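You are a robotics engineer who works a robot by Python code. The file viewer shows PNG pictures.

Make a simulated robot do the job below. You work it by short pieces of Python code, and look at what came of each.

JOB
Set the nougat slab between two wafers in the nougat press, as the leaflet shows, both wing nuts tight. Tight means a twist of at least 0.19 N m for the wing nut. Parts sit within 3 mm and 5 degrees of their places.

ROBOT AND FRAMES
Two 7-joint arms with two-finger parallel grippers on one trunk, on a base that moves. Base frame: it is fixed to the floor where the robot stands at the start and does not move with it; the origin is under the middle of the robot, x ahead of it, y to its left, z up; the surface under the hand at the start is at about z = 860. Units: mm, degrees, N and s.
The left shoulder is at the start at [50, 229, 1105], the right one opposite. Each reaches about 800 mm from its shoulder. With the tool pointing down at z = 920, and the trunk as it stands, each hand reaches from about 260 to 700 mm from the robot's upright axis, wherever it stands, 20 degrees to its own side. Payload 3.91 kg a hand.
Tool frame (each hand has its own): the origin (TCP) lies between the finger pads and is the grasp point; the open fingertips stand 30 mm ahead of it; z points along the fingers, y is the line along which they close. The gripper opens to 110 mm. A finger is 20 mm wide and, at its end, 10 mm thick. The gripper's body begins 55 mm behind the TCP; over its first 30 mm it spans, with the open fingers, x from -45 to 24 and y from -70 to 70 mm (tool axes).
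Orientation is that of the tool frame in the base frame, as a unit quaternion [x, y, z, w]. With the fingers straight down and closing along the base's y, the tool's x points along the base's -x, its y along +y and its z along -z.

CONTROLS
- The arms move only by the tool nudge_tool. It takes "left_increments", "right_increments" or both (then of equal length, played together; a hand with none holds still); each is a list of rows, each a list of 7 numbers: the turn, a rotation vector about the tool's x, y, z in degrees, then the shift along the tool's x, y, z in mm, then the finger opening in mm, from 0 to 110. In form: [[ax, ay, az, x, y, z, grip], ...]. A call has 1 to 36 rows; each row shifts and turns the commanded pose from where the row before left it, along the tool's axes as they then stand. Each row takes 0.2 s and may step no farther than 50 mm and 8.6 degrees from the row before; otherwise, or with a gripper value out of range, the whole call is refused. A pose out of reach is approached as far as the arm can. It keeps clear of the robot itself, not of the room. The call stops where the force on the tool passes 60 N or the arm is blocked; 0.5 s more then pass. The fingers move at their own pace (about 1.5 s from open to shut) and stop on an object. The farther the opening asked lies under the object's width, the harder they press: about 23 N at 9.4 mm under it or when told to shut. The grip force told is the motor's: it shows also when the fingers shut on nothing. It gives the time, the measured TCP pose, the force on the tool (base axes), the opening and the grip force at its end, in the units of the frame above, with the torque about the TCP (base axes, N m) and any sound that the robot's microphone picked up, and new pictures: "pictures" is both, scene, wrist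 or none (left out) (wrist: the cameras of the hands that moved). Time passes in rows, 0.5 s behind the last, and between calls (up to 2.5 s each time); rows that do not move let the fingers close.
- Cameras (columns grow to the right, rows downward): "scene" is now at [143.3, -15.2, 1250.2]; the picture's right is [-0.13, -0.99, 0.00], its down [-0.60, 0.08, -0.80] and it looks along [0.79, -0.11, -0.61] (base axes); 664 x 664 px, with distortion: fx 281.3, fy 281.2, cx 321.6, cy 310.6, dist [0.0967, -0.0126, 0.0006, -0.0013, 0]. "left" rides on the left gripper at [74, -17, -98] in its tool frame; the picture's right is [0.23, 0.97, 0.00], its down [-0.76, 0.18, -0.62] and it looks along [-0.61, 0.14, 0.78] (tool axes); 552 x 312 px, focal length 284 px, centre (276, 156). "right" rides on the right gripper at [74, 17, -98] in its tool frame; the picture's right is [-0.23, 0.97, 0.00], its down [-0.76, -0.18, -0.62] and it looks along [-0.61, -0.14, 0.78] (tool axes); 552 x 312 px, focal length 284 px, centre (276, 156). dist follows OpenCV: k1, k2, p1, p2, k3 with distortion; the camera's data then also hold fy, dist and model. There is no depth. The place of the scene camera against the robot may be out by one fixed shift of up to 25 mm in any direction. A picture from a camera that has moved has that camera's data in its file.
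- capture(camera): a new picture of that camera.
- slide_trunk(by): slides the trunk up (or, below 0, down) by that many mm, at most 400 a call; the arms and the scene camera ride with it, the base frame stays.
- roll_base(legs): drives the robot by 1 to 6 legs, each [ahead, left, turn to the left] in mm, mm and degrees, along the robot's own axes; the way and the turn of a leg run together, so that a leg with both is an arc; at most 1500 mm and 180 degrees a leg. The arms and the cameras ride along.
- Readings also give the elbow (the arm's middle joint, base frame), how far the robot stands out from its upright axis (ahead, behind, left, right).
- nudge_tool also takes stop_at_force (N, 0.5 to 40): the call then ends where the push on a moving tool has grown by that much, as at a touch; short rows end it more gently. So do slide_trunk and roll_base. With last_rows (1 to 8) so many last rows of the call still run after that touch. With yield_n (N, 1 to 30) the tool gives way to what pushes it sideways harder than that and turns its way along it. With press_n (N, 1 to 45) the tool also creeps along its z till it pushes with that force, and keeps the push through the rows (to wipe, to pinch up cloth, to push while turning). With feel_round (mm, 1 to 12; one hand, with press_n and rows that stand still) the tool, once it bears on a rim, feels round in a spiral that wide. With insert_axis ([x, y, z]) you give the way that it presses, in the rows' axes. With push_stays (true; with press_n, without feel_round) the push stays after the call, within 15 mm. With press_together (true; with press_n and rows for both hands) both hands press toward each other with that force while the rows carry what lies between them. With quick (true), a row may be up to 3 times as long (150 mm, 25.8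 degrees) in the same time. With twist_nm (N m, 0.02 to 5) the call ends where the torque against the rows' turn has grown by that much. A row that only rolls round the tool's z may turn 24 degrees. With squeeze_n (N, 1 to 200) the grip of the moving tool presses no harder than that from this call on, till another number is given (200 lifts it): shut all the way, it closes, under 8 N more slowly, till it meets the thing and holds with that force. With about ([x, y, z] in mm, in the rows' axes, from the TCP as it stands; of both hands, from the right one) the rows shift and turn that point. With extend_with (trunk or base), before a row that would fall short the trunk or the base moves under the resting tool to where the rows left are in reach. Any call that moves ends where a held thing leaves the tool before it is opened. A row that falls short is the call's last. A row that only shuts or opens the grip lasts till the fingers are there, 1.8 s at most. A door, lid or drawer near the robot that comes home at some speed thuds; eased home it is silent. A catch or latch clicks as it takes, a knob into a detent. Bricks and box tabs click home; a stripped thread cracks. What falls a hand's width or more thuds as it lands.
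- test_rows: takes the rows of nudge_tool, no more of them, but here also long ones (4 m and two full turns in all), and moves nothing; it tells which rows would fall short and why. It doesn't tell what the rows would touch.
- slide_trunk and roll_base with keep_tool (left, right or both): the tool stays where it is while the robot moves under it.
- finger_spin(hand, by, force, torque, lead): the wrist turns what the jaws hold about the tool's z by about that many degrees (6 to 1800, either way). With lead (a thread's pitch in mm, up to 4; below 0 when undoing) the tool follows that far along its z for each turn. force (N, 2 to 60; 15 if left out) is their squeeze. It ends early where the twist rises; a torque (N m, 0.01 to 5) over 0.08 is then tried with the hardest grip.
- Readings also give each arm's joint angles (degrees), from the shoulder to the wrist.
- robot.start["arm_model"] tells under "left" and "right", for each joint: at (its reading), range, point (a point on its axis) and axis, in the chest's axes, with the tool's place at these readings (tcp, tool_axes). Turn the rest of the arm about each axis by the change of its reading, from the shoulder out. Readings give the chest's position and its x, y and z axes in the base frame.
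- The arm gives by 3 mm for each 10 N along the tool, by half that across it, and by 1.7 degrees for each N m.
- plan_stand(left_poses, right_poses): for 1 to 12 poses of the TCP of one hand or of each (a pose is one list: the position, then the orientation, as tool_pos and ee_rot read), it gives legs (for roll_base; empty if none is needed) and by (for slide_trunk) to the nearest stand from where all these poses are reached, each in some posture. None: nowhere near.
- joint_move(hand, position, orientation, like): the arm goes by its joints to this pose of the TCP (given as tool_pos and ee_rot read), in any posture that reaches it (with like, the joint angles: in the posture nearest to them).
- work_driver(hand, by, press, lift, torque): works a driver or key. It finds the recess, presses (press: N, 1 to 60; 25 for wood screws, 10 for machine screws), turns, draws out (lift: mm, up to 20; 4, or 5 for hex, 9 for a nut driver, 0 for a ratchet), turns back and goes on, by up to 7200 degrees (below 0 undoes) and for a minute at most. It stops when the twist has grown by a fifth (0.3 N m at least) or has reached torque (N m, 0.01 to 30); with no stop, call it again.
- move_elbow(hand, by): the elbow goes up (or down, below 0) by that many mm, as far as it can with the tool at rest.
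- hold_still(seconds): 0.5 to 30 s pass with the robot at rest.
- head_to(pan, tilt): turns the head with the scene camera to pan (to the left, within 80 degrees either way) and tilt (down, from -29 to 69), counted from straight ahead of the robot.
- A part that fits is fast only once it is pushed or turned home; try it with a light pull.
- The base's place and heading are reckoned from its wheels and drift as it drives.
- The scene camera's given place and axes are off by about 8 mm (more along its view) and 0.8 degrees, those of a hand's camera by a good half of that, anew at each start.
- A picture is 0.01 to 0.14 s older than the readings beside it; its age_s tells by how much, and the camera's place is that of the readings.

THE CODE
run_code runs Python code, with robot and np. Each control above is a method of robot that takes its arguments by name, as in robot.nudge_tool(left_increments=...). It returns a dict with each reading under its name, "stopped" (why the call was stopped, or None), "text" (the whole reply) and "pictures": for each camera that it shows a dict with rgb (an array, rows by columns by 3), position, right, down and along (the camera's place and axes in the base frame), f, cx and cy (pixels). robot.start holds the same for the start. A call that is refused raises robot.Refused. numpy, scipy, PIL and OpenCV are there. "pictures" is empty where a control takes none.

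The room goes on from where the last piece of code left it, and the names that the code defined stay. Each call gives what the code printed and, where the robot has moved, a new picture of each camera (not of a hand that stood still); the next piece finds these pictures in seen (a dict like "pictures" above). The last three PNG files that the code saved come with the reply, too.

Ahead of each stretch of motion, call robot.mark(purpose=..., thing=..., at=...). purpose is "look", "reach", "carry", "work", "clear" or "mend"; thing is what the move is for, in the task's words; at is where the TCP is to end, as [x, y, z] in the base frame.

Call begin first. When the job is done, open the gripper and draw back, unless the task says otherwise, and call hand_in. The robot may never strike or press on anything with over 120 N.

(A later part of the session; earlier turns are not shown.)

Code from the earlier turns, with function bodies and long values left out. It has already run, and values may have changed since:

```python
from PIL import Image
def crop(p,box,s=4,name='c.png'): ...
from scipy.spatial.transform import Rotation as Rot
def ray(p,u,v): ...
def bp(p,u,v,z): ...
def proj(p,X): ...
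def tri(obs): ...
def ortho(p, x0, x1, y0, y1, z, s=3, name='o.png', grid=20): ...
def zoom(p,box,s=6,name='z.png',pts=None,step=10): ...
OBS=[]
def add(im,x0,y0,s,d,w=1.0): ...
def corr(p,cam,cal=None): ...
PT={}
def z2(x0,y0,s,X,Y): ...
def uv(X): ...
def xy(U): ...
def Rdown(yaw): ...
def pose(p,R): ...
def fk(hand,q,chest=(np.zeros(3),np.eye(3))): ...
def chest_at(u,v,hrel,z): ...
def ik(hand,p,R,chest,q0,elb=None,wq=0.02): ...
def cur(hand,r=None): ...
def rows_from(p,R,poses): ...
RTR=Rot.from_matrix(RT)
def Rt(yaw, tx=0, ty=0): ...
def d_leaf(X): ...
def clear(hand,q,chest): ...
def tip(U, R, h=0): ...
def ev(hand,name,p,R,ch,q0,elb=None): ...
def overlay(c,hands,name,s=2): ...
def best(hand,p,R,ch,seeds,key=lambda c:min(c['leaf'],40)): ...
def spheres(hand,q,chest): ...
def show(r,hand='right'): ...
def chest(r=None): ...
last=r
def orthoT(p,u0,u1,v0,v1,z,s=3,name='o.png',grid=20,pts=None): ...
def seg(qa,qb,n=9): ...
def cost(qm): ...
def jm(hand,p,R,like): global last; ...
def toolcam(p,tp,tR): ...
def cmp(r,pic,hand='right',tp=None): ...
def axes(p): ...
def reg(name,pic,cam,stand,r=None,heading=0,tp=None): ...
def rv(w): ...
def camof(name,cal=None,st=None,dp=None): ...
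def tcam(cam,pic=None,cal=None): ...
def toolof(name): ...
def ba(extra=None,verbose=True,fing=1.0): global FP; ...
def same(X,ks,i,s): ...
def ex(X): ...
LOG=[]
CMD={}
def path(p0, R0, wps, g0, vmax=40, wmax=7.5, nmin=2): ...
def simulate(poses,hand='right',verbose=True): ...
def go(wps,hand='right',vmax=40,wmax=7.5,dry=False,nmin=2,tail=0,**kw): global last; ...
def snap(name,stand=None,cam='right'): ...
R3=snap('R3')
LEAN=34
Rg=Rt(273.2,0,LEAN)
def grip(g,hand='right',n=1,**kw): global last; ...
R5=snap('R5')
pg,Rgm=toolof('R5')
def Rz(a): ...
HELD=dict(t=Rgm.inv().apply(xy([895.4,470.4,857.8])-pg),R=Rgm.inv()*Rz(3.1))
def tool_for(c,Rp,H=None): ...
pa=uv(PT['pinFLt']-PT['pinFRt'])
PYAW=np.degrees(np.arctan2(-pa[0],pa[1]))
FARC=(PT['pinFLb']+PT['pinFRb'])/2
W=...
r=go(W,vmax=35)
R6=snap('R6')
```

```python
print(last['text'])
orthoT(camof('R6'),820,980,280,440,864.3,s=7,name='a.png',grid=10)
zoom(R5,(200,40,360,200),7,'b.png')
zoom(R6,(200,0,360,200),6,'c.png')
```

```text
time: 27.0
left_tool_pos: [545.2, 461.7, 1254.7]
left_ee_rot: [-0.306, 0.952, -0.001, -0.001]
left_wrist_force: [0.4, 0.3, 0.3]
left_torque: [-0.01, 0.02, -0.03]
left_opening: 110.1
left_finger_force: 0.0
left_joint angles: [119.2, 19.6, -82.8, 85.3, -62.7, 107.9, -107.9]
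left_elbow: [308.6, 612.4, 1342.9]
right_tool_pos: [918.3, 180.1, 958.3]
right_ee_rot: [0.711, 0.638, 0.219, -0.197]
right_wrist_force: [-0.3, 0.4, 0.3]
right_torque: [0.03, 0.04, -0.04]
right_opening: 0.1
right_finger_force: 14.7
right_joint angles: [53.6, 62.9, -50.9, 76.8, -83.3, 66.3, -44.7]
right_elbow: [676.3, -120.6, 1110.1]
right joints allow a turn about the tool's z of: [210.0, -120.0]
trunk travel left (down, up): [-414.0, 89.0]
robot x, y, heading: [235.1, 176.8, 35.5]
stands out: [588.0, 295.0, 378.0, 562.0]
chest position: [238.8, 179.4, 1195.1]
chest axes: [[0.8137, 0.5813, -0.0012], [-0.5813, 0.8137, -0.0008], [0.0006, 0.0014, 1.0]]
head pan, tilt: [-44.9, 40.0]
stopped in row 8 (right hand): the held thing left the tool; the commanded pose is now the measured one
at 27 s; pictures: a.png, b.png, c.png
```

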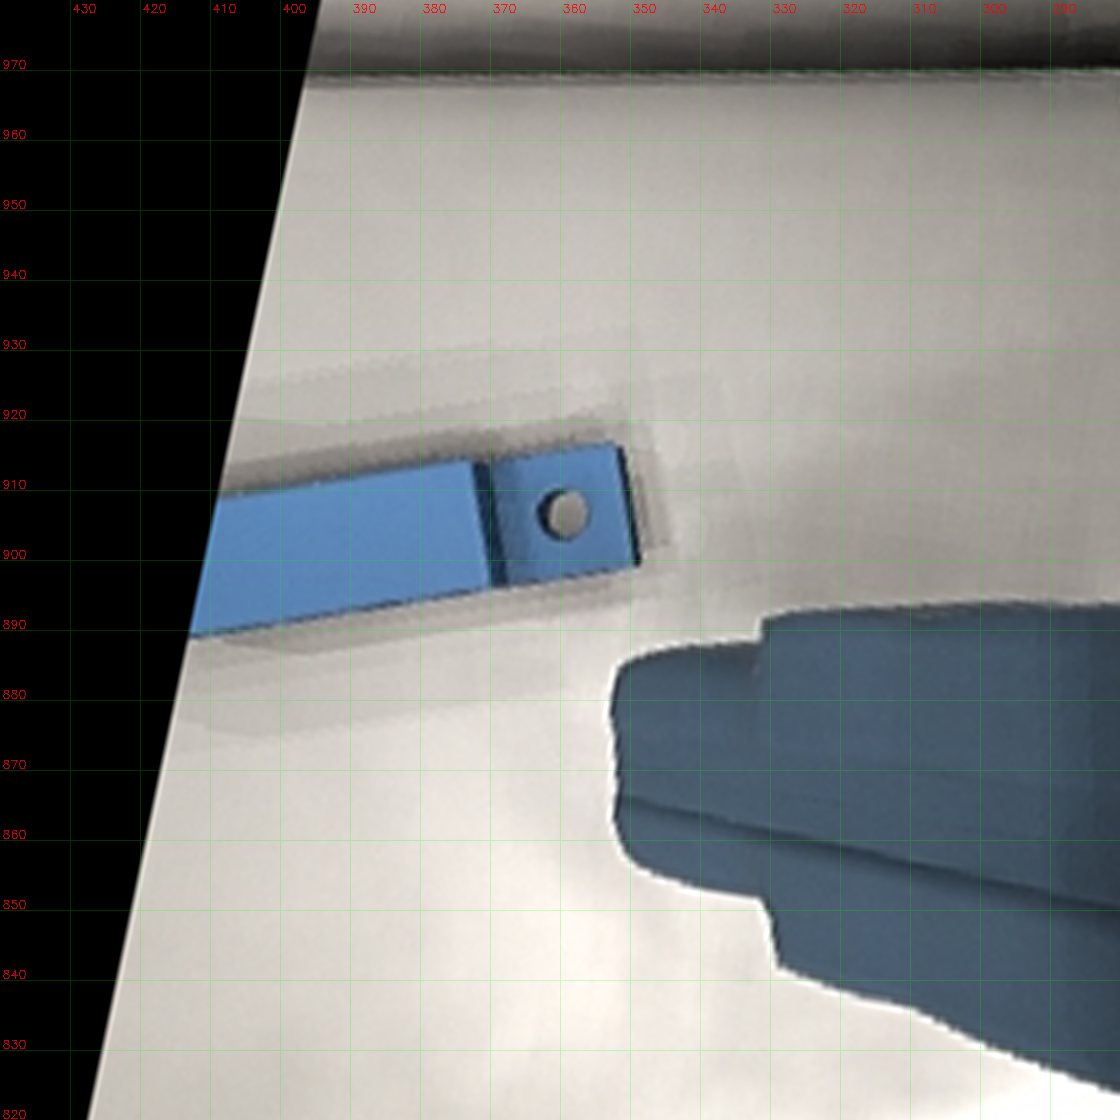

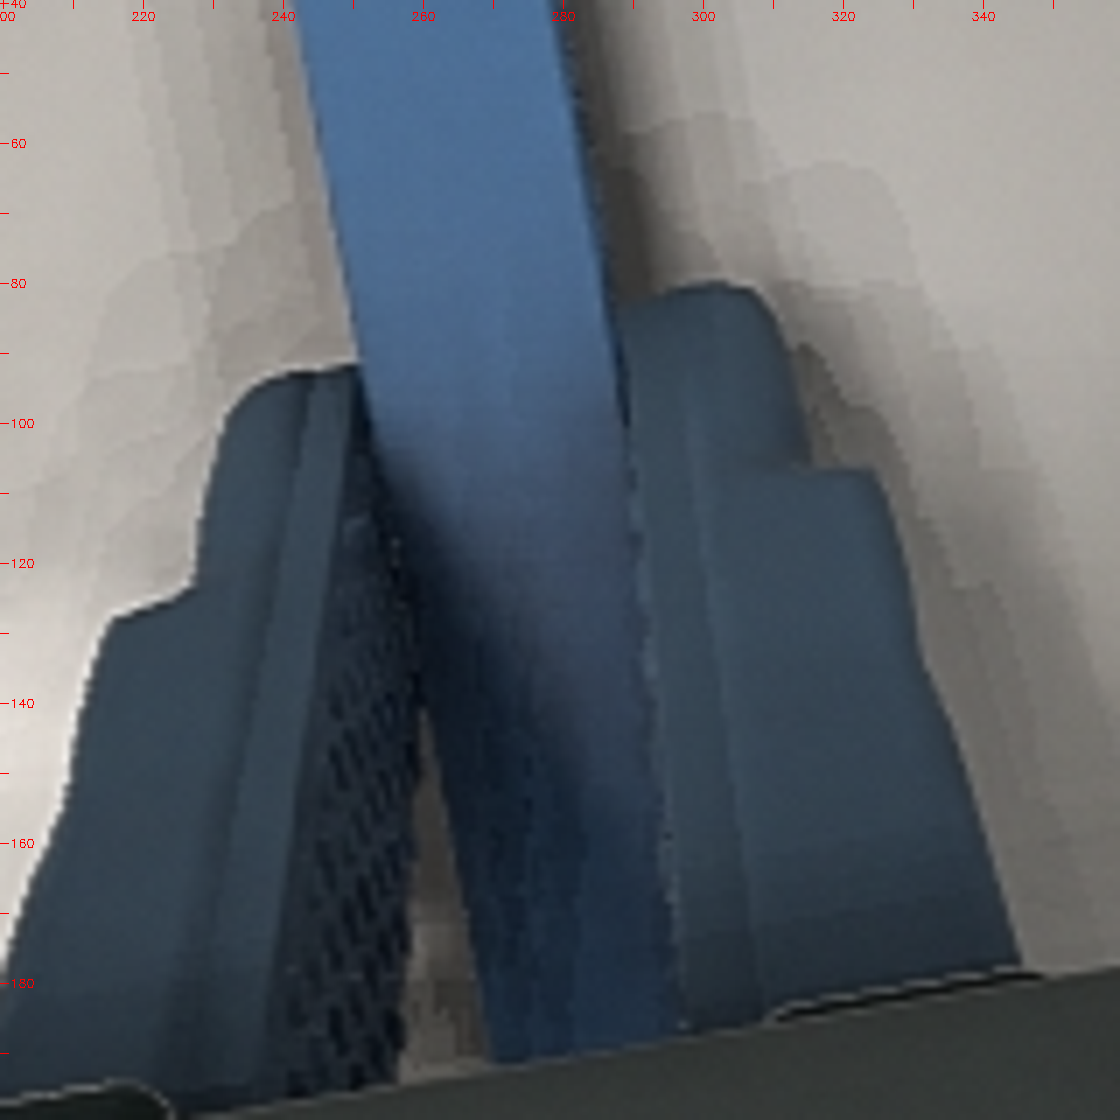

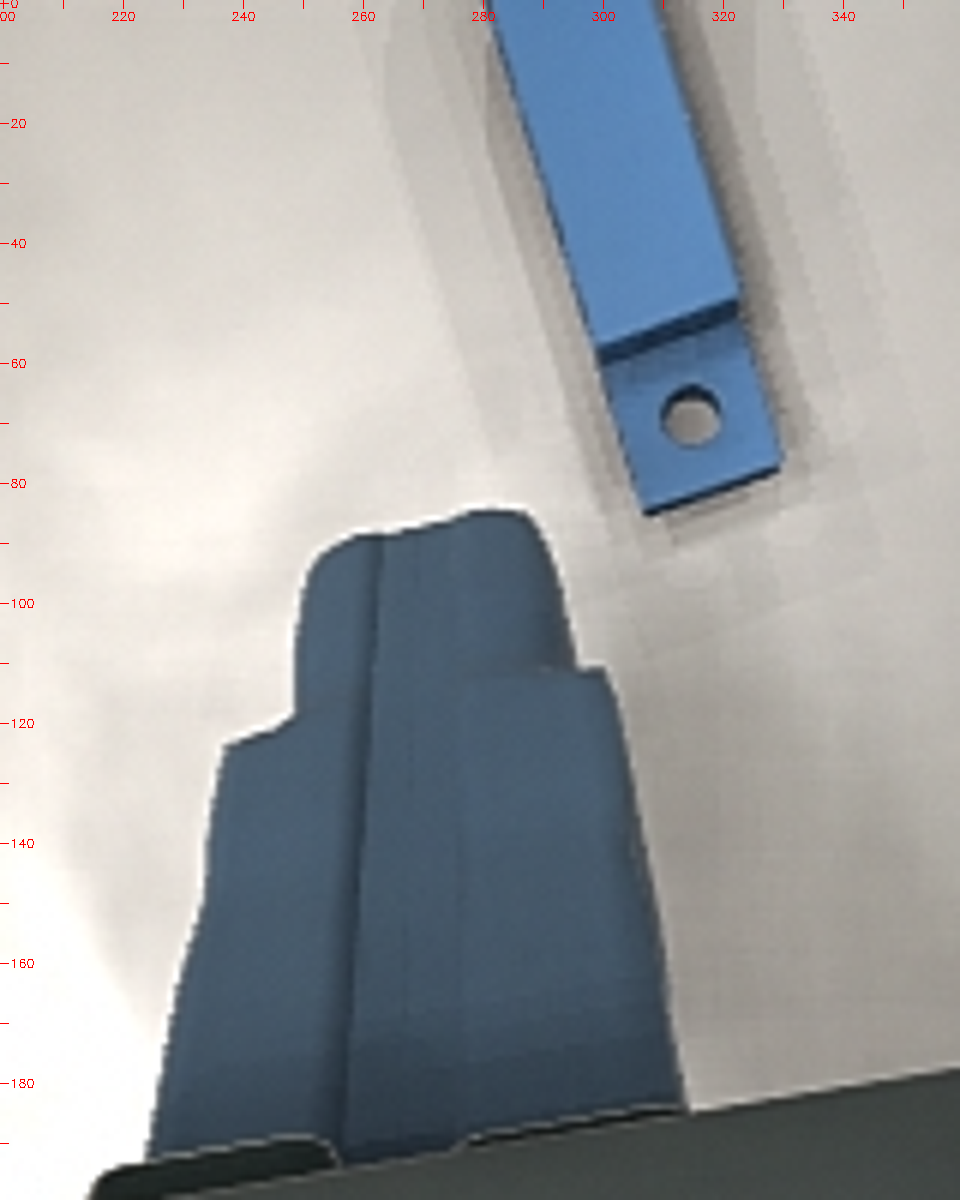

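```python
tc=tcam('right')
def onplane(c,u,v,axis,val):
    o,d=ray(c,u,v);return o+d*(val-o[axis])/d[axis]
for nm,a,y in[('near cross',(421,706),-8.65),('near tip corner',(352,366),-8.65),('near right edge',(398,1070),-8.65),('near left edge',(265,1080),-8.65),('far cross',(626,420),8.65),('far tip',(615,312),8.65),('far left edge',(680,1020),8.65)]:
    X=onplane(tc,*z2(200,40,7,*a),1,y);print(nm,X,uv(pg+Rgm.apply(X)))
for r_,c_ in LOG: print(r_['time'],r_['right_wrist_force'],r_['right_torque'])
import inspect
print([a for a in dir(robot) if not a.startswith('_')])
```

```text
near cross [-7.69 -8.65 11.47] [888.18 451.75 876.66]
near tip corner [12.39 -8.65 23.8 ] [886.86 475.25 877.76]
near right edge [ -8.38  -8.65 -22.77] [889.4  431.96 904.58]
near left edge [  9.79  -8.65 -40.57] [889.22 436.97 929.52]
far cross [ 3.76  8.65 24.65] [904.49 469.58 872.14]
far tip [ 5.09  8.65 39.56] [903.91 479.04 860.55]
far left edge [  1.82   8.65 -32.95] [906.58 435.63 918.66]
21.2 [0.5, 0.4, -0.1] [0.01, 0.02, 0.0]
23.0 [0.6, -0.6, -0.7] [0.0, -0.03, 0.0]
24.1 [-0.5, -0.6, 0.9] [-0.03, -0.03, -0.03]
25.1 [0.0, 0.0, 0.4] [-0.01, 0.0, 0.01]
27.0 [-0.3, 0.4, 0.3] [0.03, 0.04, -0.04]
['Refused', 'start']
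at 27 s; pictures: none, as the robot has not moved
```

```python
qc=np.array(last['right_joint angles'])
def scan(st,ln,U=[890.7,458.2,860.5],yaw=279.2):
    ch=chest_at(*st);R=Rt(yaw,0,ln);p=tip(U,R);sh=fk('right',qc,ch)[2][1];out=[]
    for dz in(-300,-150,0):
        q,e=ik('right',p,R,ch,qc,(sh+p)/2+xy([150,-200,dz+100]),wq=0.002)
        c=clear('right',q,ch);out.append(f"[e{e:.0f} leaf {c['leaf']:.0f} back {c['back']+15:.0f} tab {c['tab']:.0f} ez {fk('right',q,ch)[2][3][2]:.0f} j4 {q[3]:.0f} j6 {q[5]:.0f}]")
    print(st,ln,*out)
for st in[(210,212,44,1195),(210,212,44,1100),(210,212,44,1020),(210,212,58,1195),(210,212,58,1100),(210,260,58,1100)]:
    for ln in(0,10,20): scan(st,ln)
```

```text
(210, 212, 44, 1195) 0 [e9 leaf -36 back 23 tab -5 ez 1137 j4 8 j6 79] [e9 leaf -36 back 23 tab -5 ez 1137 j4 8 j6 79] [e9 leaf -36 back 23 tab -5 ez 1137 j4 8 j6 79]
(210, 212, 44, 1195) 10 [e0 leaf -36 back 13 tab -5 ez 1111 j4 19 j6 81] [e0 leaf -35 back 13 tab -5 ez 1120 j4 19 j6 78] [e0 leaf -38 back 13 tab -5 ez 1136 j4 19 j6 73]
(210, 212, 44, 1195) 20 [e0 leaf -6 back 10 tab -5 ez 1078 j4 33 j6 80] [e0 leaf -0 back 10 tab -5 ez 1096 j4 33 j6 75] [e0 leaf -3 back 10 tab -5 ez 1135 j4 33 j6 65]
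(210, 212, 44, 1100) 0 [e2 leaf -39 back 18 tab -5 ez 1087 j4 9 j6 91] [e2 leaf -40 back 18 tab -5 ez 1089 j4 9 j6 90] [e2 leaf -40 back 18 tab -5 ez 1090 j4 8 j6 89]
(210, 212, 44, 1100) 10 [e0 leaf -12 back 13 tab -5 ez 1038 j4 32 j6 95] [e0 leaf -6 back 13 tab -5 ez 1055 j4 32 j6 90] [e0 leaf -8 back 13 tab -5 ez 1090 j4 32 j6 81]
(210, 212, 44, 1100) 20 [e0 leaf 26 back 10 tab -5 ez 1010 j4 43 j6 92] [e0 leaf 31 back 10 tab -5 ez 1035 j4 43 j6 85] [e0 leaf 25 back 10 tab -5 ez 1088 j4 43 j6 72]
(210, 212, 44, 1020) 0 [e4 leaf -48 back 20 tab -6 ez 1049 j4 8 j6 97] [e4 leaf -47 back 20 tab -6 ez 1050 j4 8 j6 97] [e4 leaf -47 back 20 tab -5 ez 1050 j4 8 j6 96]
(210, 212, 44, 1020) 10 [e0 leaf -6 back 13 tab -5 ez 1003 j4 30 j6 101] [e0 leaf 3 back 13 tab -5 ez 1018 j4 30 j6 97] [e0 leaf -1 back 13 tab -5 ez 1050 j4 30 j6 89]
(210, 212, 44, 1020) 20 [e0 leaf 36 back 10 tab -5 ez 972 j4 42 j6 99] [e0 leaf 44 back 10 tab -5 ez 995 j4 42 j6 92] [e0 leaf 36 back 10 tab -5 ez 1046 j4 42 j6 80]
(210, 212, 58, 1195) 0 [e0 leaf -22 back 17 tab -5 ez 1060 j4 47 j6 97] [e0 leaf -14 back 17 tab -5 ez 1087 j4 47 j6 91] [e0 leaf -14 back 17 tab -5 ez 1139 j4 47 j6 79]
(210, 212, 58, 1195) 10 [e0 leaf 4 back 13 tab -5 ez 1043 j4 55 j6 93] [e0 leaf 15 back 13 tab -5 ez 1076 j4 55 j6 85] [e0 leaf 13 back 13 tab -5 ez 1141 j4 55 j6 70]
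(210, 212, 58, 1195) 20 [e0 leaf 26 back 10 tab -5 ez 1028 j4 60 j6 88] [e0 leaf 37 back 10 tab -5 ez 1065 j4 59 j6 78] [e0 leaf 36 back 10 tab -5 ez 1142 j4 59 j6 61]
(210, 212, 58, 1100) 0 [e0 leaf -3 back 17 tab -5 ez 1000 j4 53 j6 108] [e0 leaf 12 back 17 tab -5 ez 1031 j4 53 j6 101] [e0 leaf 6 back 17 tab -5 ez 1092 j4 53 j6 88]
(210, 212, 58, 1100) 10 [e0 leaf 22 back 13 tab -5 ez 983 j4 60 j6 104] [e0 leaf 41 back 13 tab -5 ez 1018 j4 60 j6 96] [e0 leaf 30 back 13 tab -5 ez 1092 j4 60 j6 79]
(210, 212, 58, 1100) 20 [e0 leaf 45 back 10 tab -5 ez 966 j4 65 j6 99] [e0 leaf 63 back 10 tab -5 ez 1005 j4 65 j6 89] [e0 leaf 52 back 10 tab -5 ez 1091 j4 65 j6 70]
(210, 260, 58, 1100) 0 [e0 leaf -14 back 17 tab -5 ez 979 j4 65 j6 112] [e0 leaf 6 back 17 tab -5 ez 1017 j4 65 j6 104] [e0 leaf 13 back 17 tab -5 ez 1093 j4 65 j6 88]
(210, 260, 58, 1100) 10 [e0 leaf 8 back 13 tab -5 ez 966 j4 69 j6 108] [e0 leaf 32 back 13 tab -5 ez 1007 j4 69 j6 98] [e0 leaf 30 back 13 tab -5 ez 1093 j4 69 j6 79]
(210, 260, 58, 1100) 20 [e0 leaf 28 back 10 tab -5 ez 952 j4 73 j6 102] [e0 leaf 55 back 10 tab -5 ez 995 j4 73 j6 91] [e0 leaf 50 back 10 tab -5 ez 1089 j4 73 j6 70]
at 27 s; pictures: none, as the robot has not moved
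```

```python
ch=chest()
for nm,U,R in[('end 15',[885,394,861.5],Rt(272,0,15)),('end 20',[885,394,862],Rt(272,0,20)),('end 25',[885,394,863],Rt(272,0,25)),('mid 0',[885,335,859],Rt(272)),('mid 5',[885,335,860],Rt(272,0,5)),('mid up',[880,330,900],Rt(272,0,0)),('far',[874,57,880],Rt(271))]:
    ev('right',nm,tip(U,R),R,ch,qc)
```

```text
end 15     err   0.0 [  65.   41.  -64.   56. -101.   75.  -39.] elb [ 700.  103. 1099.] {'leaf': 46, 'back': 11, 'rw': 433, 'lw': 314, 'tab': -4}
end 20     err   0.0 [ 62.  44. -62.  58. -98.  71. -40.] elb [ 698.   86. 1094.] {'leaf': 57, 'back': 11, 'rw': 433, 'lw': 327, 'tab': -3}
end 25     err   0.0 [ 60.  46. -59.  61. -95.  67. -42.] elb [ 696.   71. 1089.] {'leaf': 70, 'back': 11, 'rw': 421, 'lw': 341, 'tab': -2}
mid 0      err   0.0 [  67.   43.  -69.   57. -107.   85.  -36.] elb [ 703.   97. 1109.] {'leaf': 46, 'back': 12, 'rw': 433, 'lw': 334, 'tab': -6}
mid 5      err   0.0 [  65.   46.  -66.   61. -104.   82.  -36.] elb [ 702.   79. 1106.] {'leaf': 57, 'back': 12, 'rw': 429, 'lw': 347, 'tab': -5}
mid up     err   0.0 [  70.   46.  -67.   63. -106.   90.  -33.] elb [ 707.   84. 1123.] {'leaf': 46, 'back': 17, 'rw': 433, 'lw': 339, 'tab': 35}
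far        err   0.0 [ 45.  87. -60.  84. -91.  75. -50.] elb [ 642. -117. 1178.] {'leaf': 212, 'back': 24, 'rw': 233, 'lw': 613, 'tab': 15}
at 27 s; pictures: none, as the robot has not moved
```

```python
Rg=Rt(272,0,15)
robot.mark(purpose="mend", thing="long frame bar: slide it out from behind the leaflet", at=[float(a) for a in tip([885,274,862],Rg)])
CMD['right']=(*toolof('R6'),64.)
r=go([(tip([884,385,900],Rg),Rg,66),(tip([885,394,880],Rg),Rg,66)],vmax=18,wmax=4)
R7=snap('R7');orthoT(camof('R7'),840,960,320,460,871.3,s=7,name='a.png',grid=10)
```

```text
stopped: None | t 29.1 | tcp uv [883.81 384.96 907.7 ] tip [883.47 392.75 878.73] open 65.3 grip 0.0 F [0.4, -0.7, -0.2] T [0.0, 0.02, -0.02]
  q [65.9, 41.8, -62.6, 57.5, -101.4, 77.3, -37.6] elbow uv [ 700.  100. 1103.] chest [ 209.  211. 1194.]
  >> right joints allow a turn about the tool's z of: [210.0, -130.0]
  meas-cmd uv [-1.46 -1.28 -1.28] rot [0.06 0.12 0.05]
at 29 s; pictures: scene, right, a.png
```

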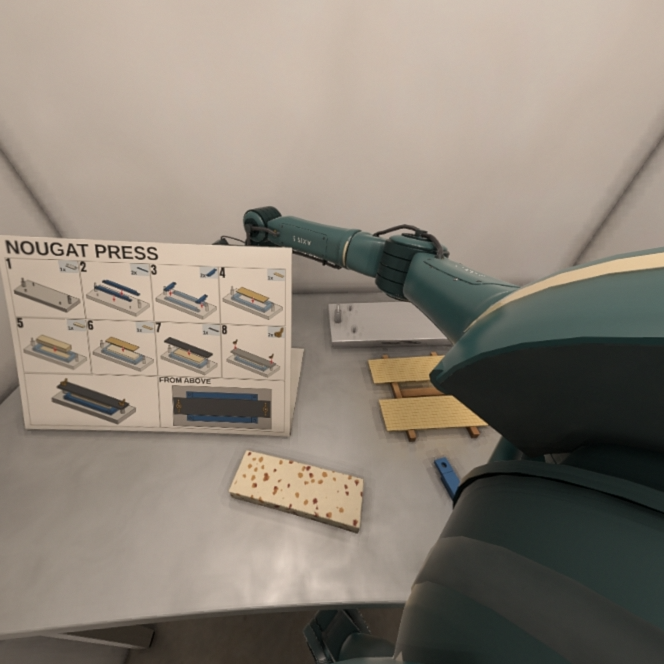

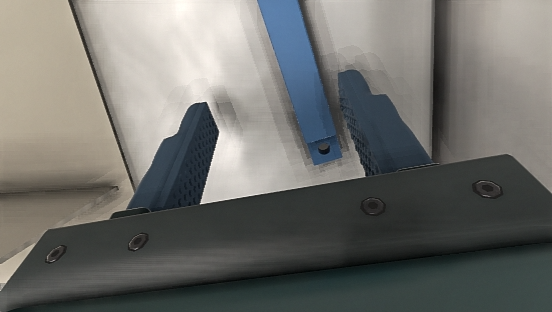

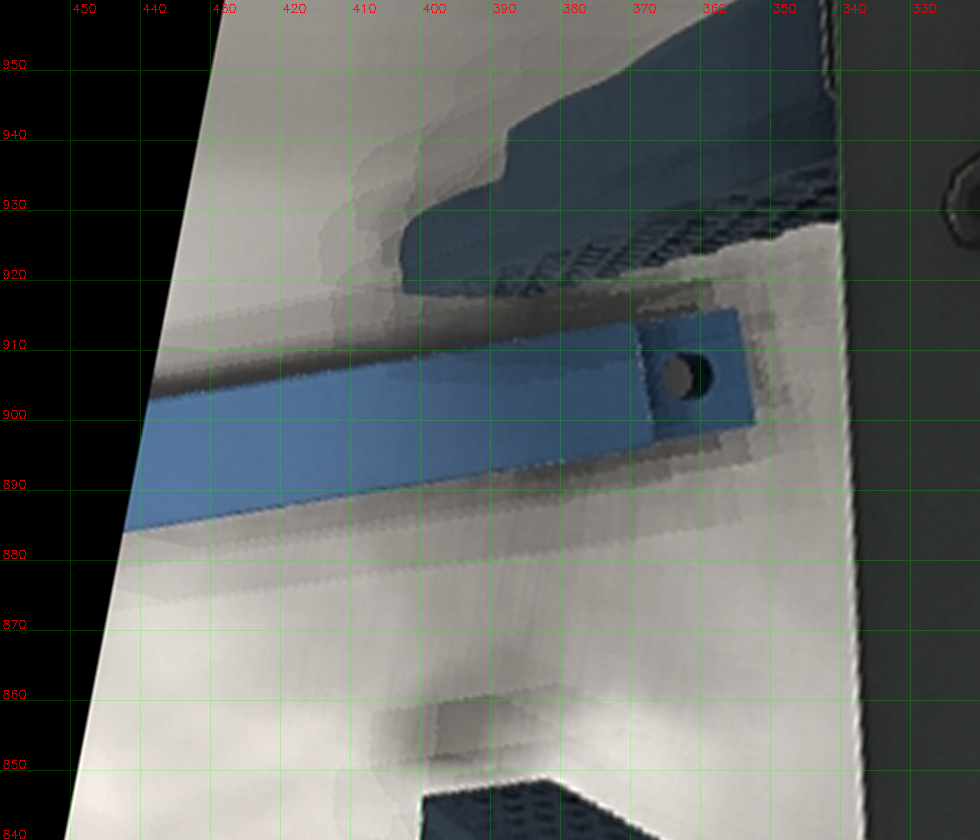

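```python
def down(dz,hand='right',step=2.0,fast=0,f=3.0,g=None,**kw):
    # straight down: 'fast' mm in 5 mm rows, then small rows
    global last
    p0,R0,g0=CMD[hand];g=g0 if g is None else g
    ds=[]
    if fast>0:
        n=int(np.ceil(fast/5));ds+=[fast/n]*n
    n=int(np.ceil((dz-fast)/step));ds+=[(dz-fast)/n]*n
    out=[(p0-[0,0,d],R0,g) for d in np.cumsum(ds)]
    r=robot.nudge_tool(**{hand+'_increments':rows_from(p0,R0,out)},stop_at_force=f,**kw);last=r;show(r,hand)
    p,R=cur(hand)
    CMD[hand]=(p,R,g) if r['stopped'] else out[-1]
    LOG.append((r,CMD[hand]));return r
r=down(26,fast=15,step=1.2,f=3)
```

```text
stopped: stopped in row 9 (right hand): the force on the tool changed by as much as was asked; the commanded pose now lies on the row's line, as far along as the tool got | t 31.5 | tcp uv [883.9  386.39 891.2 ] tip [883.55 394.17 862.23] open 65.3 grip 0.0 F [-0.2, 1.4, 1.1] T [0.02, -0.03, 0.01]
  q [64.7, 40.8, -62.8, 55.3, -101.6, 75.3, -38.9] elbow uv [ 701.  102. 1097.] chest [ 208.  211. 1194.]
  >> right joints allow a turn about the tool's z of: [210.0, -130.0]
  >> stopped in row 9 (right hand): the force on the tool changed by as much as was asked; the commanded pose now lies on the row's line, as far along as the tool got
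at 31 s; pictures: scene, right
```

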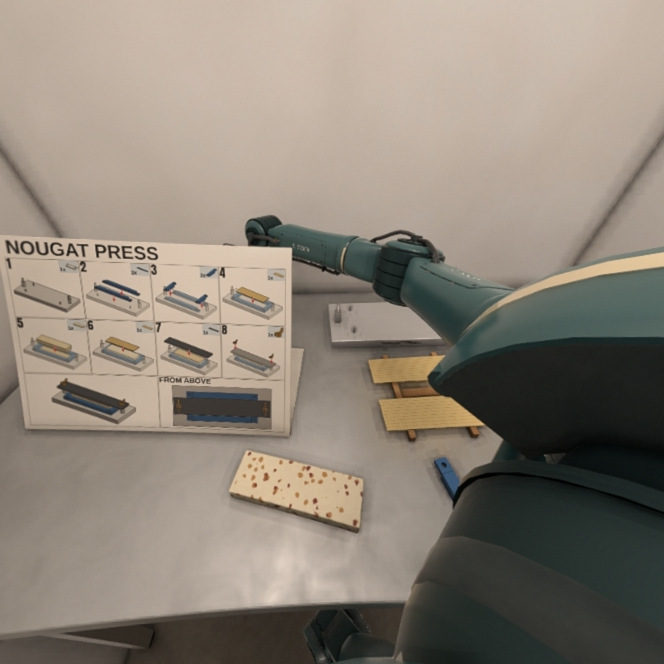

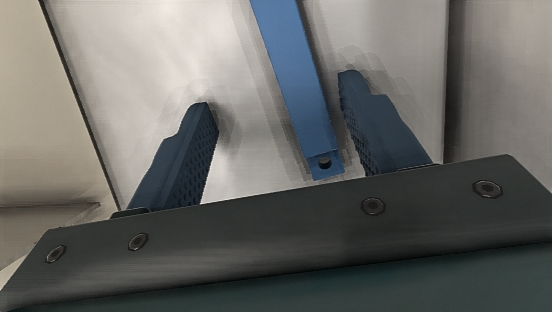

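```python
R8=snap('R8');p8,Rm8=toolof('R8');print(uv(p8+Rm8.apply([0,0,30])))
p0=p8.copy();CMD['right']=(p0,Rg,66.)
r=go([(p0+[0,0,0.9],Rg,64)],nmin=1)
r=grip(0)
R9=snap('R9')
p0=CMD['right'][0]
r=go([(p0+xy([0,-120,0]),Rg,0)],vmax=18)
R10=snap('R10')
zoom(R9,(180,0,380,200),4,'a.png');zoom(R10,(180,0,380,200),4,'b.png')
```

```text
[884.04 394.69 862.25]
stopped: None | t 32.2 | tcp uv [885.21 384.36 892.5 ] tip [884.87 392.15 863.53] open 64.2 grip 0.0 F [0.5, 0.3, 0.2] T [0.02, -0.04, 0.02]
  q [64.5, 41.0, -62.9, 55.9, -101.7, 75.3, -38.6] elbow uv [ 699.  103. 1096.] chest [ 209.  211. 1194.]
  >> right joints allow a turn about the tool's z of: [210.0, -130.0]
  meas-cmd uv [ 0.89 -2.53  0.38] rot [0.05 0.11 0.14]
stopped: None | t 33.4 | tcp uv [884.8  386.43 891.3 ] tip [884.46 394.21 862.33] open 17.2 grip 23.2 F [-0.4, -0.3, -0.5] T [0.03, 0.01, -0.01]
  q [64.7, 40.9, -62.8, 55.7, -101.6, 75.4, -38.7] elbow uv [ 699.  103. 1096.] chest [ 209.  211. 1194.]
  >> right joints allow a turn about the tool's z of: [210.0, -130.0]
stopped: None | t 35.5 | tcp uv [885.27 264.86 893.  ] tip [884.93 272.64 864.03] open 17.3 grip 22.7 F [-0.7, 0.4, 0.3] T [-0.08, 0.03, 0.05]
  q [55.5, 60.9, -59.7, 72.8, -95.1, 73.3, -41.8] elbow uv [ 688.   -8. 1110.] chest [ 209.  211. 1194.]
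  >> right joints allow a turn about the tool's z of: [210.0, -130.0]
  meas-cmd uv [ 0.96 -2.03  0.88] rot [0.05 0.11 0.14]
at 36 s; pictures: scene, right, a.png, b.png
```

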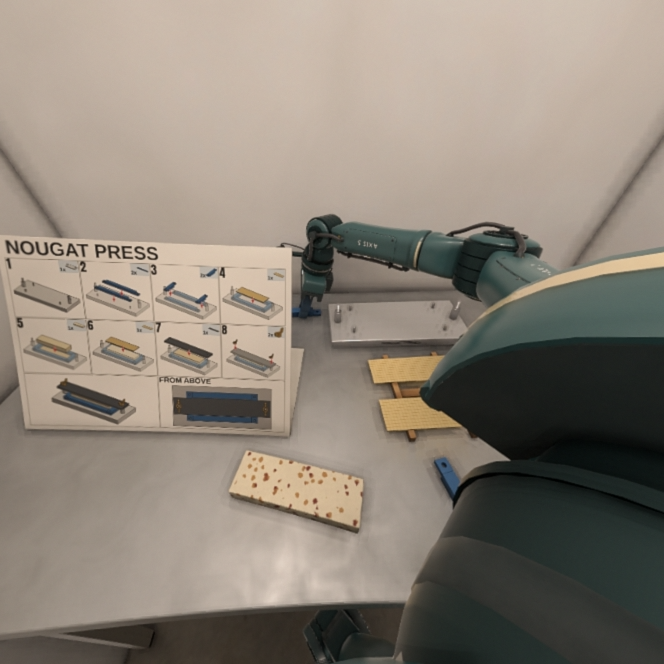

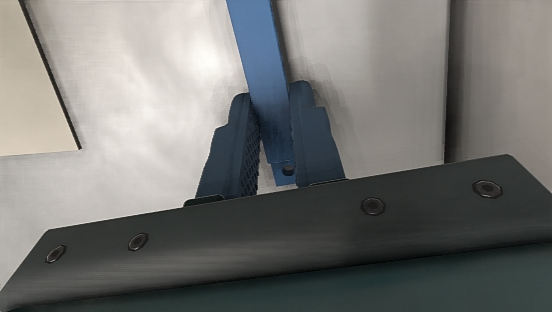

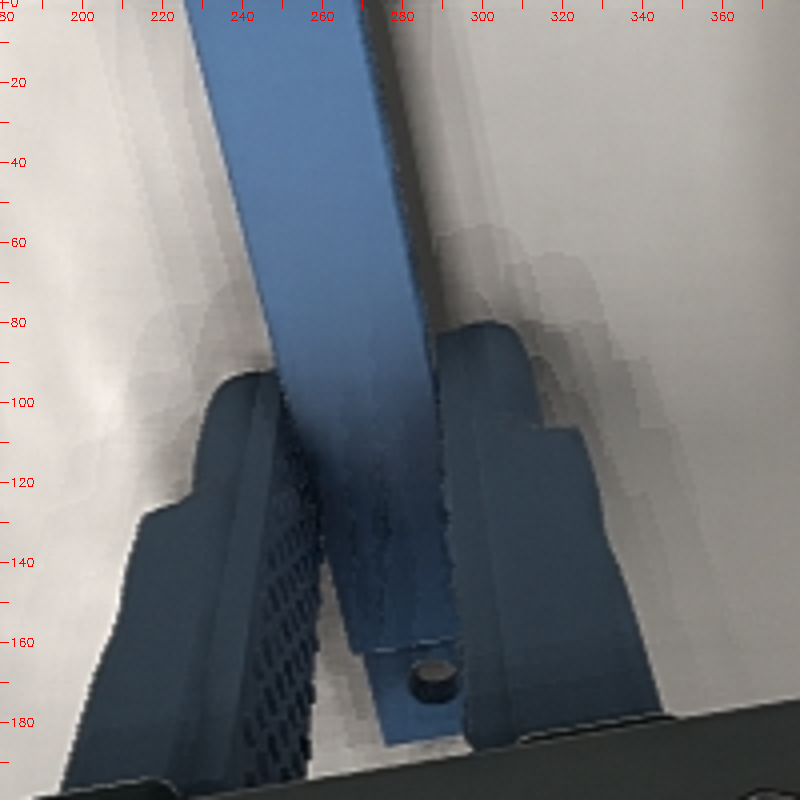

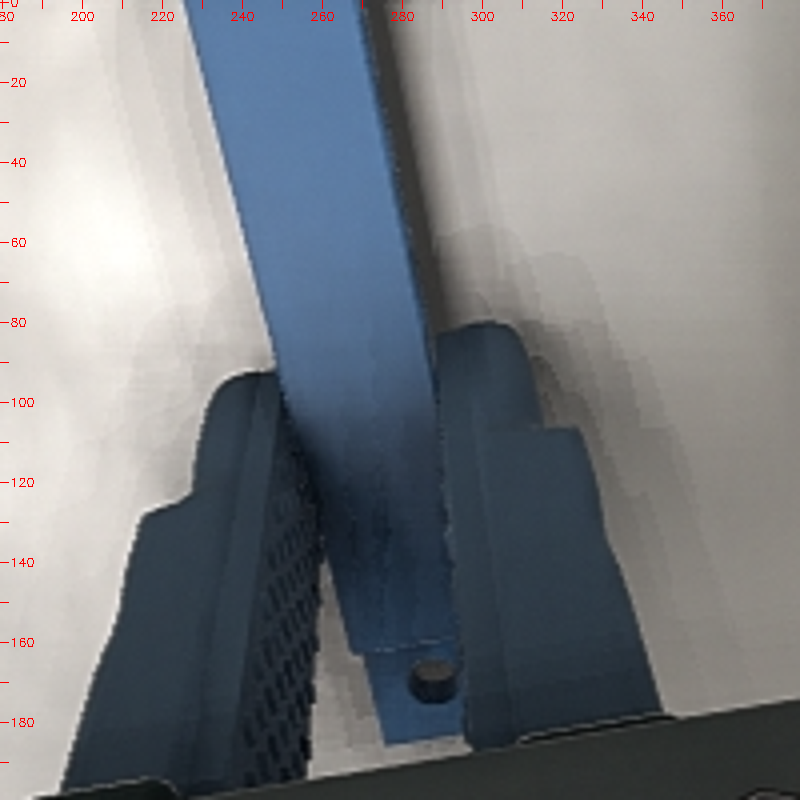

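```python
ims=[zoom(R3,(320,90,370,140),12,None),zoom(R6,(290,42,340,92),12,None)]
ims2=[zoom(R7,(298,122,348,172),12,None),zoom(R8,(298,136,348,186),12,None)]
Image.fromarray(np.vstack([np.hstack(ims),np.hstack(ims2)])).save('a.png')
zoom(R10,(255,145,305,195),12,'b.png')
```

```text
at 36 s; pictures: a.png, b.png
```

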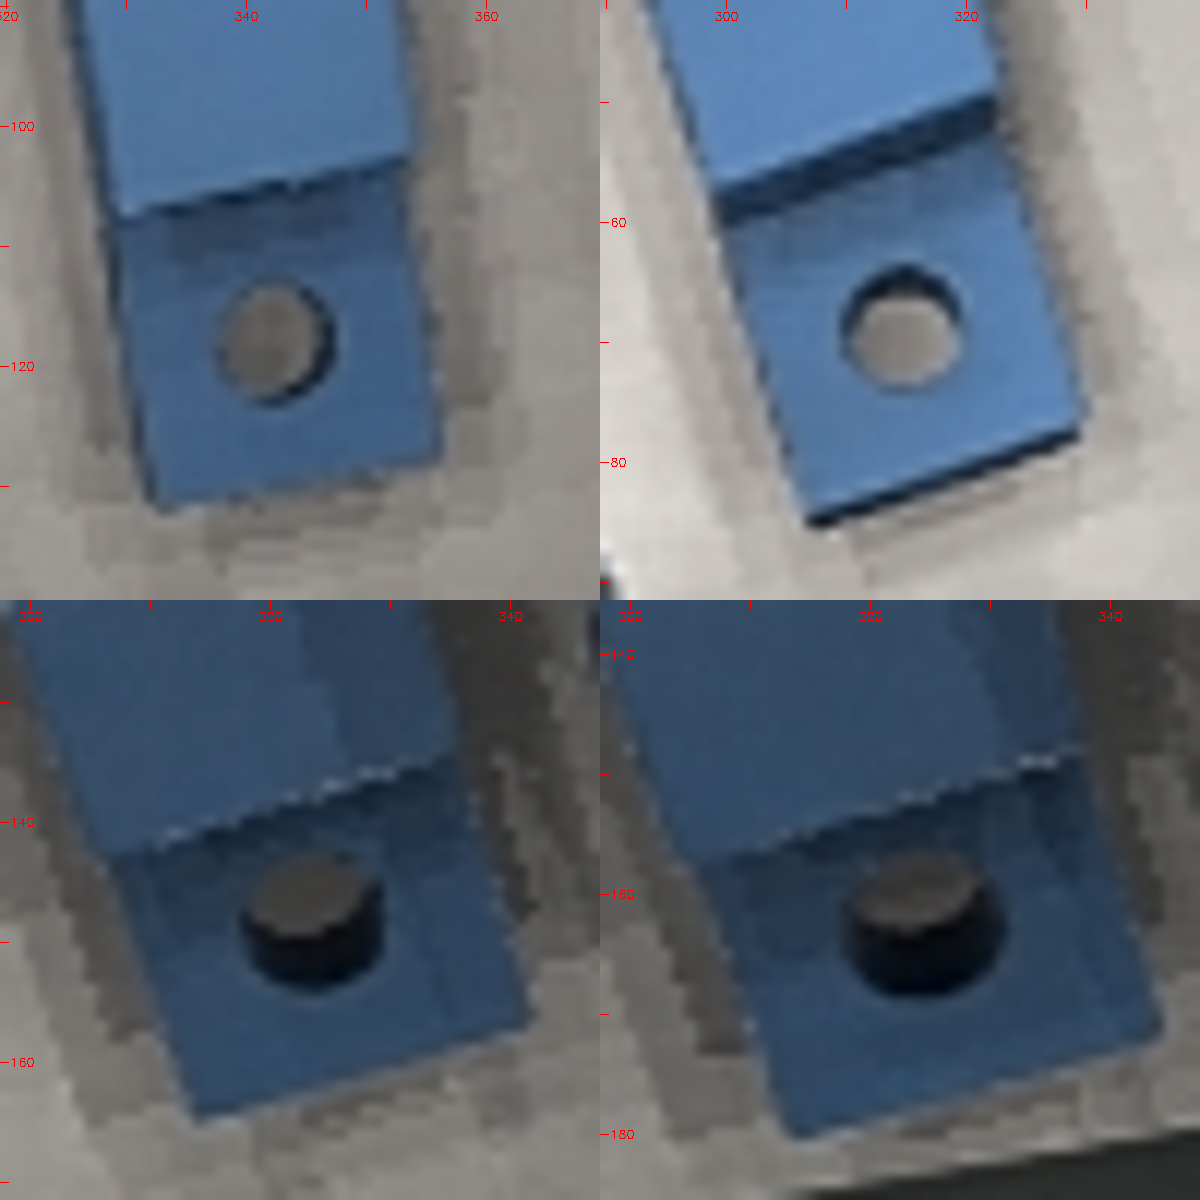

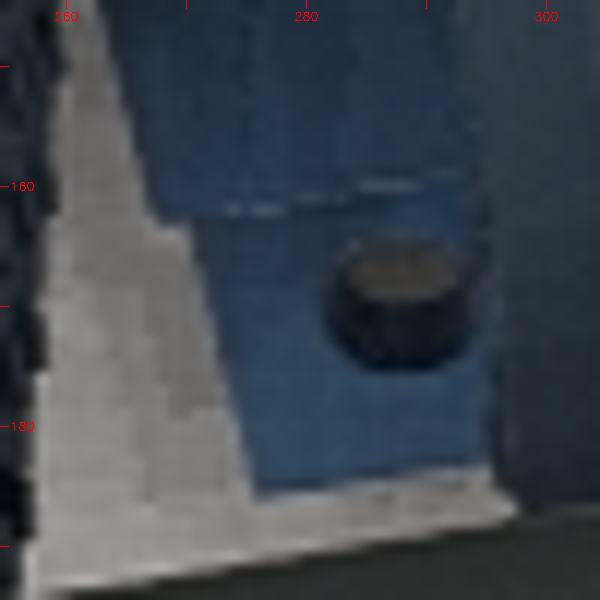

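```python
OBS[:]=[o for o in OBS if not(o[0]=='R3')]
add('R3',320,90,12,dict(lb2R=(277,345)),1.5)
add('R6',290,42,12,dict(bH=(302,328),bTn=(207,516),bTf=(488,418),bSn=(113,192),bSf=(400,88)),1.5)
add('R7',298,122,12,dict(bH=(313,320),bTn=(196,524),bTf=(536,420),bSn=(103,261),bSf=(461,156)),1.5)
add('R8',298,136,12,dict(bH=(322,322),bTn=(190,541),bTf=(565,438),bSn=(92,265),bSf=(484,154)),1.5)
ex0=ex
def ex(X):
    r=ex0(X);tz=X['nNRb'][2];H=X['sb1f'][2]-tz
    r+=same(X,['bH','bTn','bTf','lb2R'],2,.1)+same(X,['bSn','bSf','sb1f'],2,.15)+[(tz-859.7)/.5]
    r+=[(np.linalg.norm(X['bTn']-X['bTf'])-np.linalg.norm(X['bSn']-X['bSf']))/.05]
    return r
for k in('bH','bTn','bTf'):PT[k]=bp(camof('R7'),*[o for o in OBS if o[0]=='R7' and o[1]==k][0][2:4],865)
for k in('bSn','bSf'):PT[k]=bp(camof('R7'),*[o for o in OBS if o[0]=='R7' and o[1]==k][0][2:4],872)
ba(ex)
def pr(*ks):
    for k in ks: print(k,uv(PT[k]),end='; ')
    print()
pr('bH','bTn','bTf','bSn','bSf','lb2R','lb2L','nNRb','nNR','sb1f','pinFLt','pinFRt','pinNLt','pinNRt','pinNRb','stL','stR','w1NL')
print(np.linalg.norm(PT['bTn']-PT['bTf']))
for n in('R7','R8'):
    p,R=toolof(n);print(n,uv(p+R.apply([0,0,30])))
```

```text
cost 67.4 {'scene': array([ -0.13,  -1.59,   3.74,  -0.08,  -0.25,   0.45,   1.24,   0.03, -14.08]), 'left': array([-2.03,  2.55,  7.59, -0.36, -0.12, -0.09]), 'right': array([ 1.13,  6.22,  0.37, -0.04,  0.3 ,  0.01])} FP [ 9.57 56.08 29.92  0.06] {'0': array([3.32, 5.95, 0.66]), 'A': array([0., 0., 0.])}
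fing [ 0.05 -0.07 -0.02 -0.12  0.12  0.03 -0.2   0.22]
L0 rms 0.21 dp [ 0.2  -0.06 -0.02 -0.   -0.01  0.  ] []
R0 rms 0.22 dp [-0.26 -0.06  0.01 -0.01  0.01  0.01] []
R1 rms 0.3 dp [-0.2   0.11 -0.14  0.01  0.02  0.  ] []
R2 rms 0.2 dp [ 0.09 -0.04  0.27 -0.01  0.01  0.02] []
R3 rms 0.01 dp [ 0.07  0.06  0.    0.   -0.    0.  ] []
R6 rms 0.16 dp [-0.09  0.04 -0.33  0.    0.01 -0.01] []
R7 rms 0.21 dp [-0.34  0.08  0.29 -0.01 -0.   -0.  ] []
R8 rms 0.25 dp [ 0.45 -0.11  0.14  0.   -0.    0.01] []
S0 rms 0.25 dp [-0.14  0.27  0.27 -0.01  0.05  0.02] []
S1 rms 0.22 dp [ 0.   -0.03 -0.69  0.01 -0.02 -0.01] []
S2 rms 0.17 dp [ 0.41  0.33  0.18  0.05 -0.04  0.02] []
S6 rms 0.29 dp [ 0.11 -0.63  0.09 -0.01  0.01 -0.06] [('pinNLb', array([-0.3,  0.9]))]
bH [906.36 359.29 866.06]; bTn [899.23 349.05 866.09]; bTf [916.52 351.91 866.1 ]; bSn [896.42 367.25 873.88]; bSf [913.69 369.89 874.  ]; lb2R [916.8  371.3  866.11]; lb2L [905.65 568.96 866.11]; nNRb [453.43 186.63 859.56]; nNR [453.57 186.02 880.22]; sb1f [525.72  53.93 873.88]; pinFLt [871.7  156.87 893.48]; pinFRt [875.45 -42.16 893.48]; pinNLt [795.56 155.44 893.48]; pinNRt [799.31 -43.59 893.47]; pinNRb [799.31 -43.6  880.57]; stL [832.99 189.18 927.81]; stR [838.02 -75.87 927.86]; w1NL [574.81 124.91 874.  ]; 
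17.521696792541892
R7 [883.1  393.47 879.47]
R8 [884.5  394.65 862.39]
at 36 s; pictures: none, as the robot has not moved
```

```python
TZ=859.7
c=camof('R10');hR=bp(c,*z2(255,145,12,399,305),866.3);p10,R10m=toolof('R10')
print('hole',uv(hR),'tool tip',uv(p10+R10m.apply([0,0,30])),'cmd',uv(CMD['right'][0]+Rg.apply([0,0,30])))
# tool estimate from several readings along this commanded chain
offs=[toolof('R9')[0]-LOG[-2][1][0],p10-LOG[-1][1][0],cur('right',LOG[-3][0])[0]-LOG[-3][1][0]];print([uv(o) for o in offs])
off=np.mean(offs,0)
hole_cmd=hR-p10+CMD['right'][0]   # hole in the commanded frame
ey=uv(R10m.apply([0,1,0]));byaw=np.degrees(np.arctan2(ey[1],ey[0]));print('yaw',byaw)
LH=199.2
cen=hole_cmd+Rz(2).apply([0,LH/2,0]);print(uv(cen))
Rv=Rt(272)
zt=CMD['right'][0][2]+Rg.apply([0,0,30])[2]-2.5+0.1   # height of the lower finger corner now (about 1 mm over the table)
print(zt)
tp=uv(CMD['right'][0]+Rg.apply([0,0,30]));U=uv(cen);U[2]=zt
robot.mark(purpose="mend", thing="long frame bar: grip it upright at its middle", at=[float(a) for a in tip(U,Rv)])
r=grip(32)
r=go([(tip([tp[0]-0.5,tp[1]+20,zt+7],Rt(272,0,10)),Rt(272,0,10),32),(tip([U[0],U[1],zt+4],Rv),Rv,32),(tip(U,Rv),Rv,32)],vmax=16,wmax=4)
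r=grip(0)
R11=snap('R11')
```

```text
hole [885.79 236.29 866.3 ] tool tip [884.5  273.52 863.55] cmd [884.05 274.65 863.14]
[array([ 0.07, -0.04, -0.81]), array([ 0.46, -1.17,  0.4 ]), array([ 0.89, -2.53,  0.38])]
yaw 2.1135237667947826
[881.86 337.   865.9 ]
860.7421635400859
stopped: None | t 36.1 | tcp uv [885.23 265.16 893.  ] tip [884.93 272.9  864.02] open 32.3 grip 0.0 F [0.6, -0.4, 0.2] T [0.0, 0.0, -0.01]
  q [55.6, 60.9, -59.7, 72.7, -95.1, 73.4, -41.8] elbow uv [ 691.   -7. 1109.] chest [ 209.  211. 1194.]
  >> right joints allow a turn about the tool's z of: [210.0, -130.0]
stopped: None | t 37.9 | tcp uv [882.57 335.74 892.4 ] tip [882.44 335.77 862.4 ] open 32.3 grip 0.1 F [0.1, -0.3, -0.4] T [0.0, -0.01, 0.0]
  q [66.9, 42.6, -67.4, 57.8, -107.4, 86.5, -35.7] elbow uv [ 703.   99. 1108.] chest [ 209.  211. 1194.]
  >> right joints allow a turn about the tool's z of: [210.0, -130.0]
  meas-cmd uv [ 0.71 -1.26  1.66] rot [0.06 0.25 0.18]
stopped: None | t 38.6 | tcp uv [883.24 334.63 892.2 ] tip [883.12 334.57 862.2 ] open 17.2 grip 22.9 F [0.8, 0.8, -0.4] T [-0.02, -0.02, -0.01]
  q [66.8, 42.6, -67.4, 57.7, -107.4, 86.4, -35.8] elbow uv [ 703.   99. 1108.] chest [ 209.  211. 1194.]
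  >> right joints allow a turn about the tool's z of: [210.0, -130.0]
at 39 s; pictures: scene, right
```

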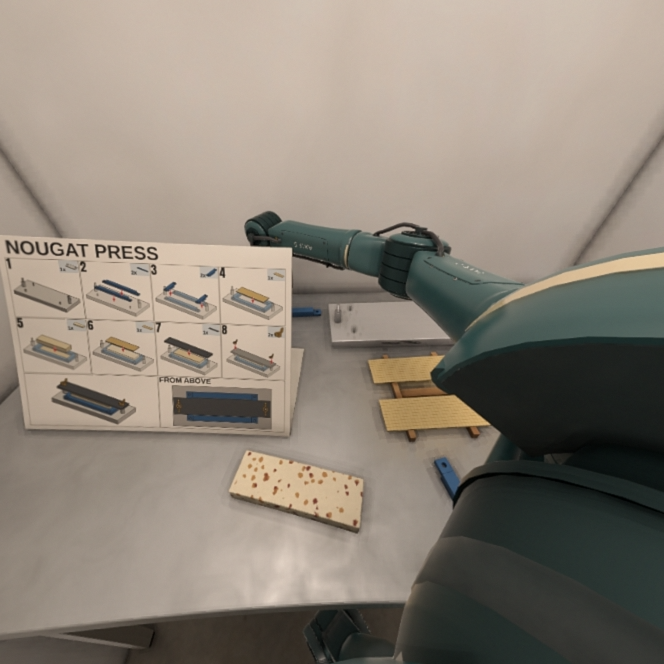

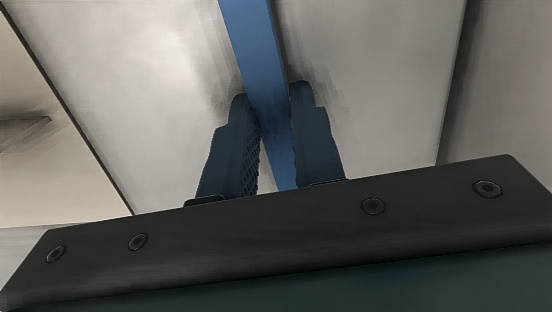

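```python
S8=robot.capture(camera='scene')['pictures']['scene']
p0=CMD['right'][0];PG=p0.copy()
r=go([(p0+[0,0,10],Rv,0)],vmax=4,tail=3)
R12=snap('R12');S9=robot.capture(camera='scene')['pictures']['scene']
Image.fromarray(np.hstack([zoom(R11,(190,0,370,200),4,None),zoom(R12,(190,0,370,200),4,None)])).save('a.png')
Image.fromarray(np.hstack([zoom(S8,(285,290,365,340),9,None),zoom(S9,(285,290,365,340),9,None)])).save('b.png')
```

```text
stopped: None | t 40.3 | tcp uv [881.85 335.83 900.9 ] tip [881.72 335.86 870.9 ] open 17.3 grip 23.1 F [0.7, -0.2, -0.6] T [0.01, 0.0, -0.02]
  q [67.6, 43.1, -67.2, 58.8, -107.2, 87.6, -35.2] elbow uv [ 703.   94. 1112.] chest [ 209.  211. 1194.]
  >> right joints allow a turn about the tool's z of: [210.0, -130.0]
  meas-cmd uv [-0.01 -1.17  0.16] rot [0.06 0.25 0.18]
at 40 s; pictures: scene, right, a.png, b.png
```

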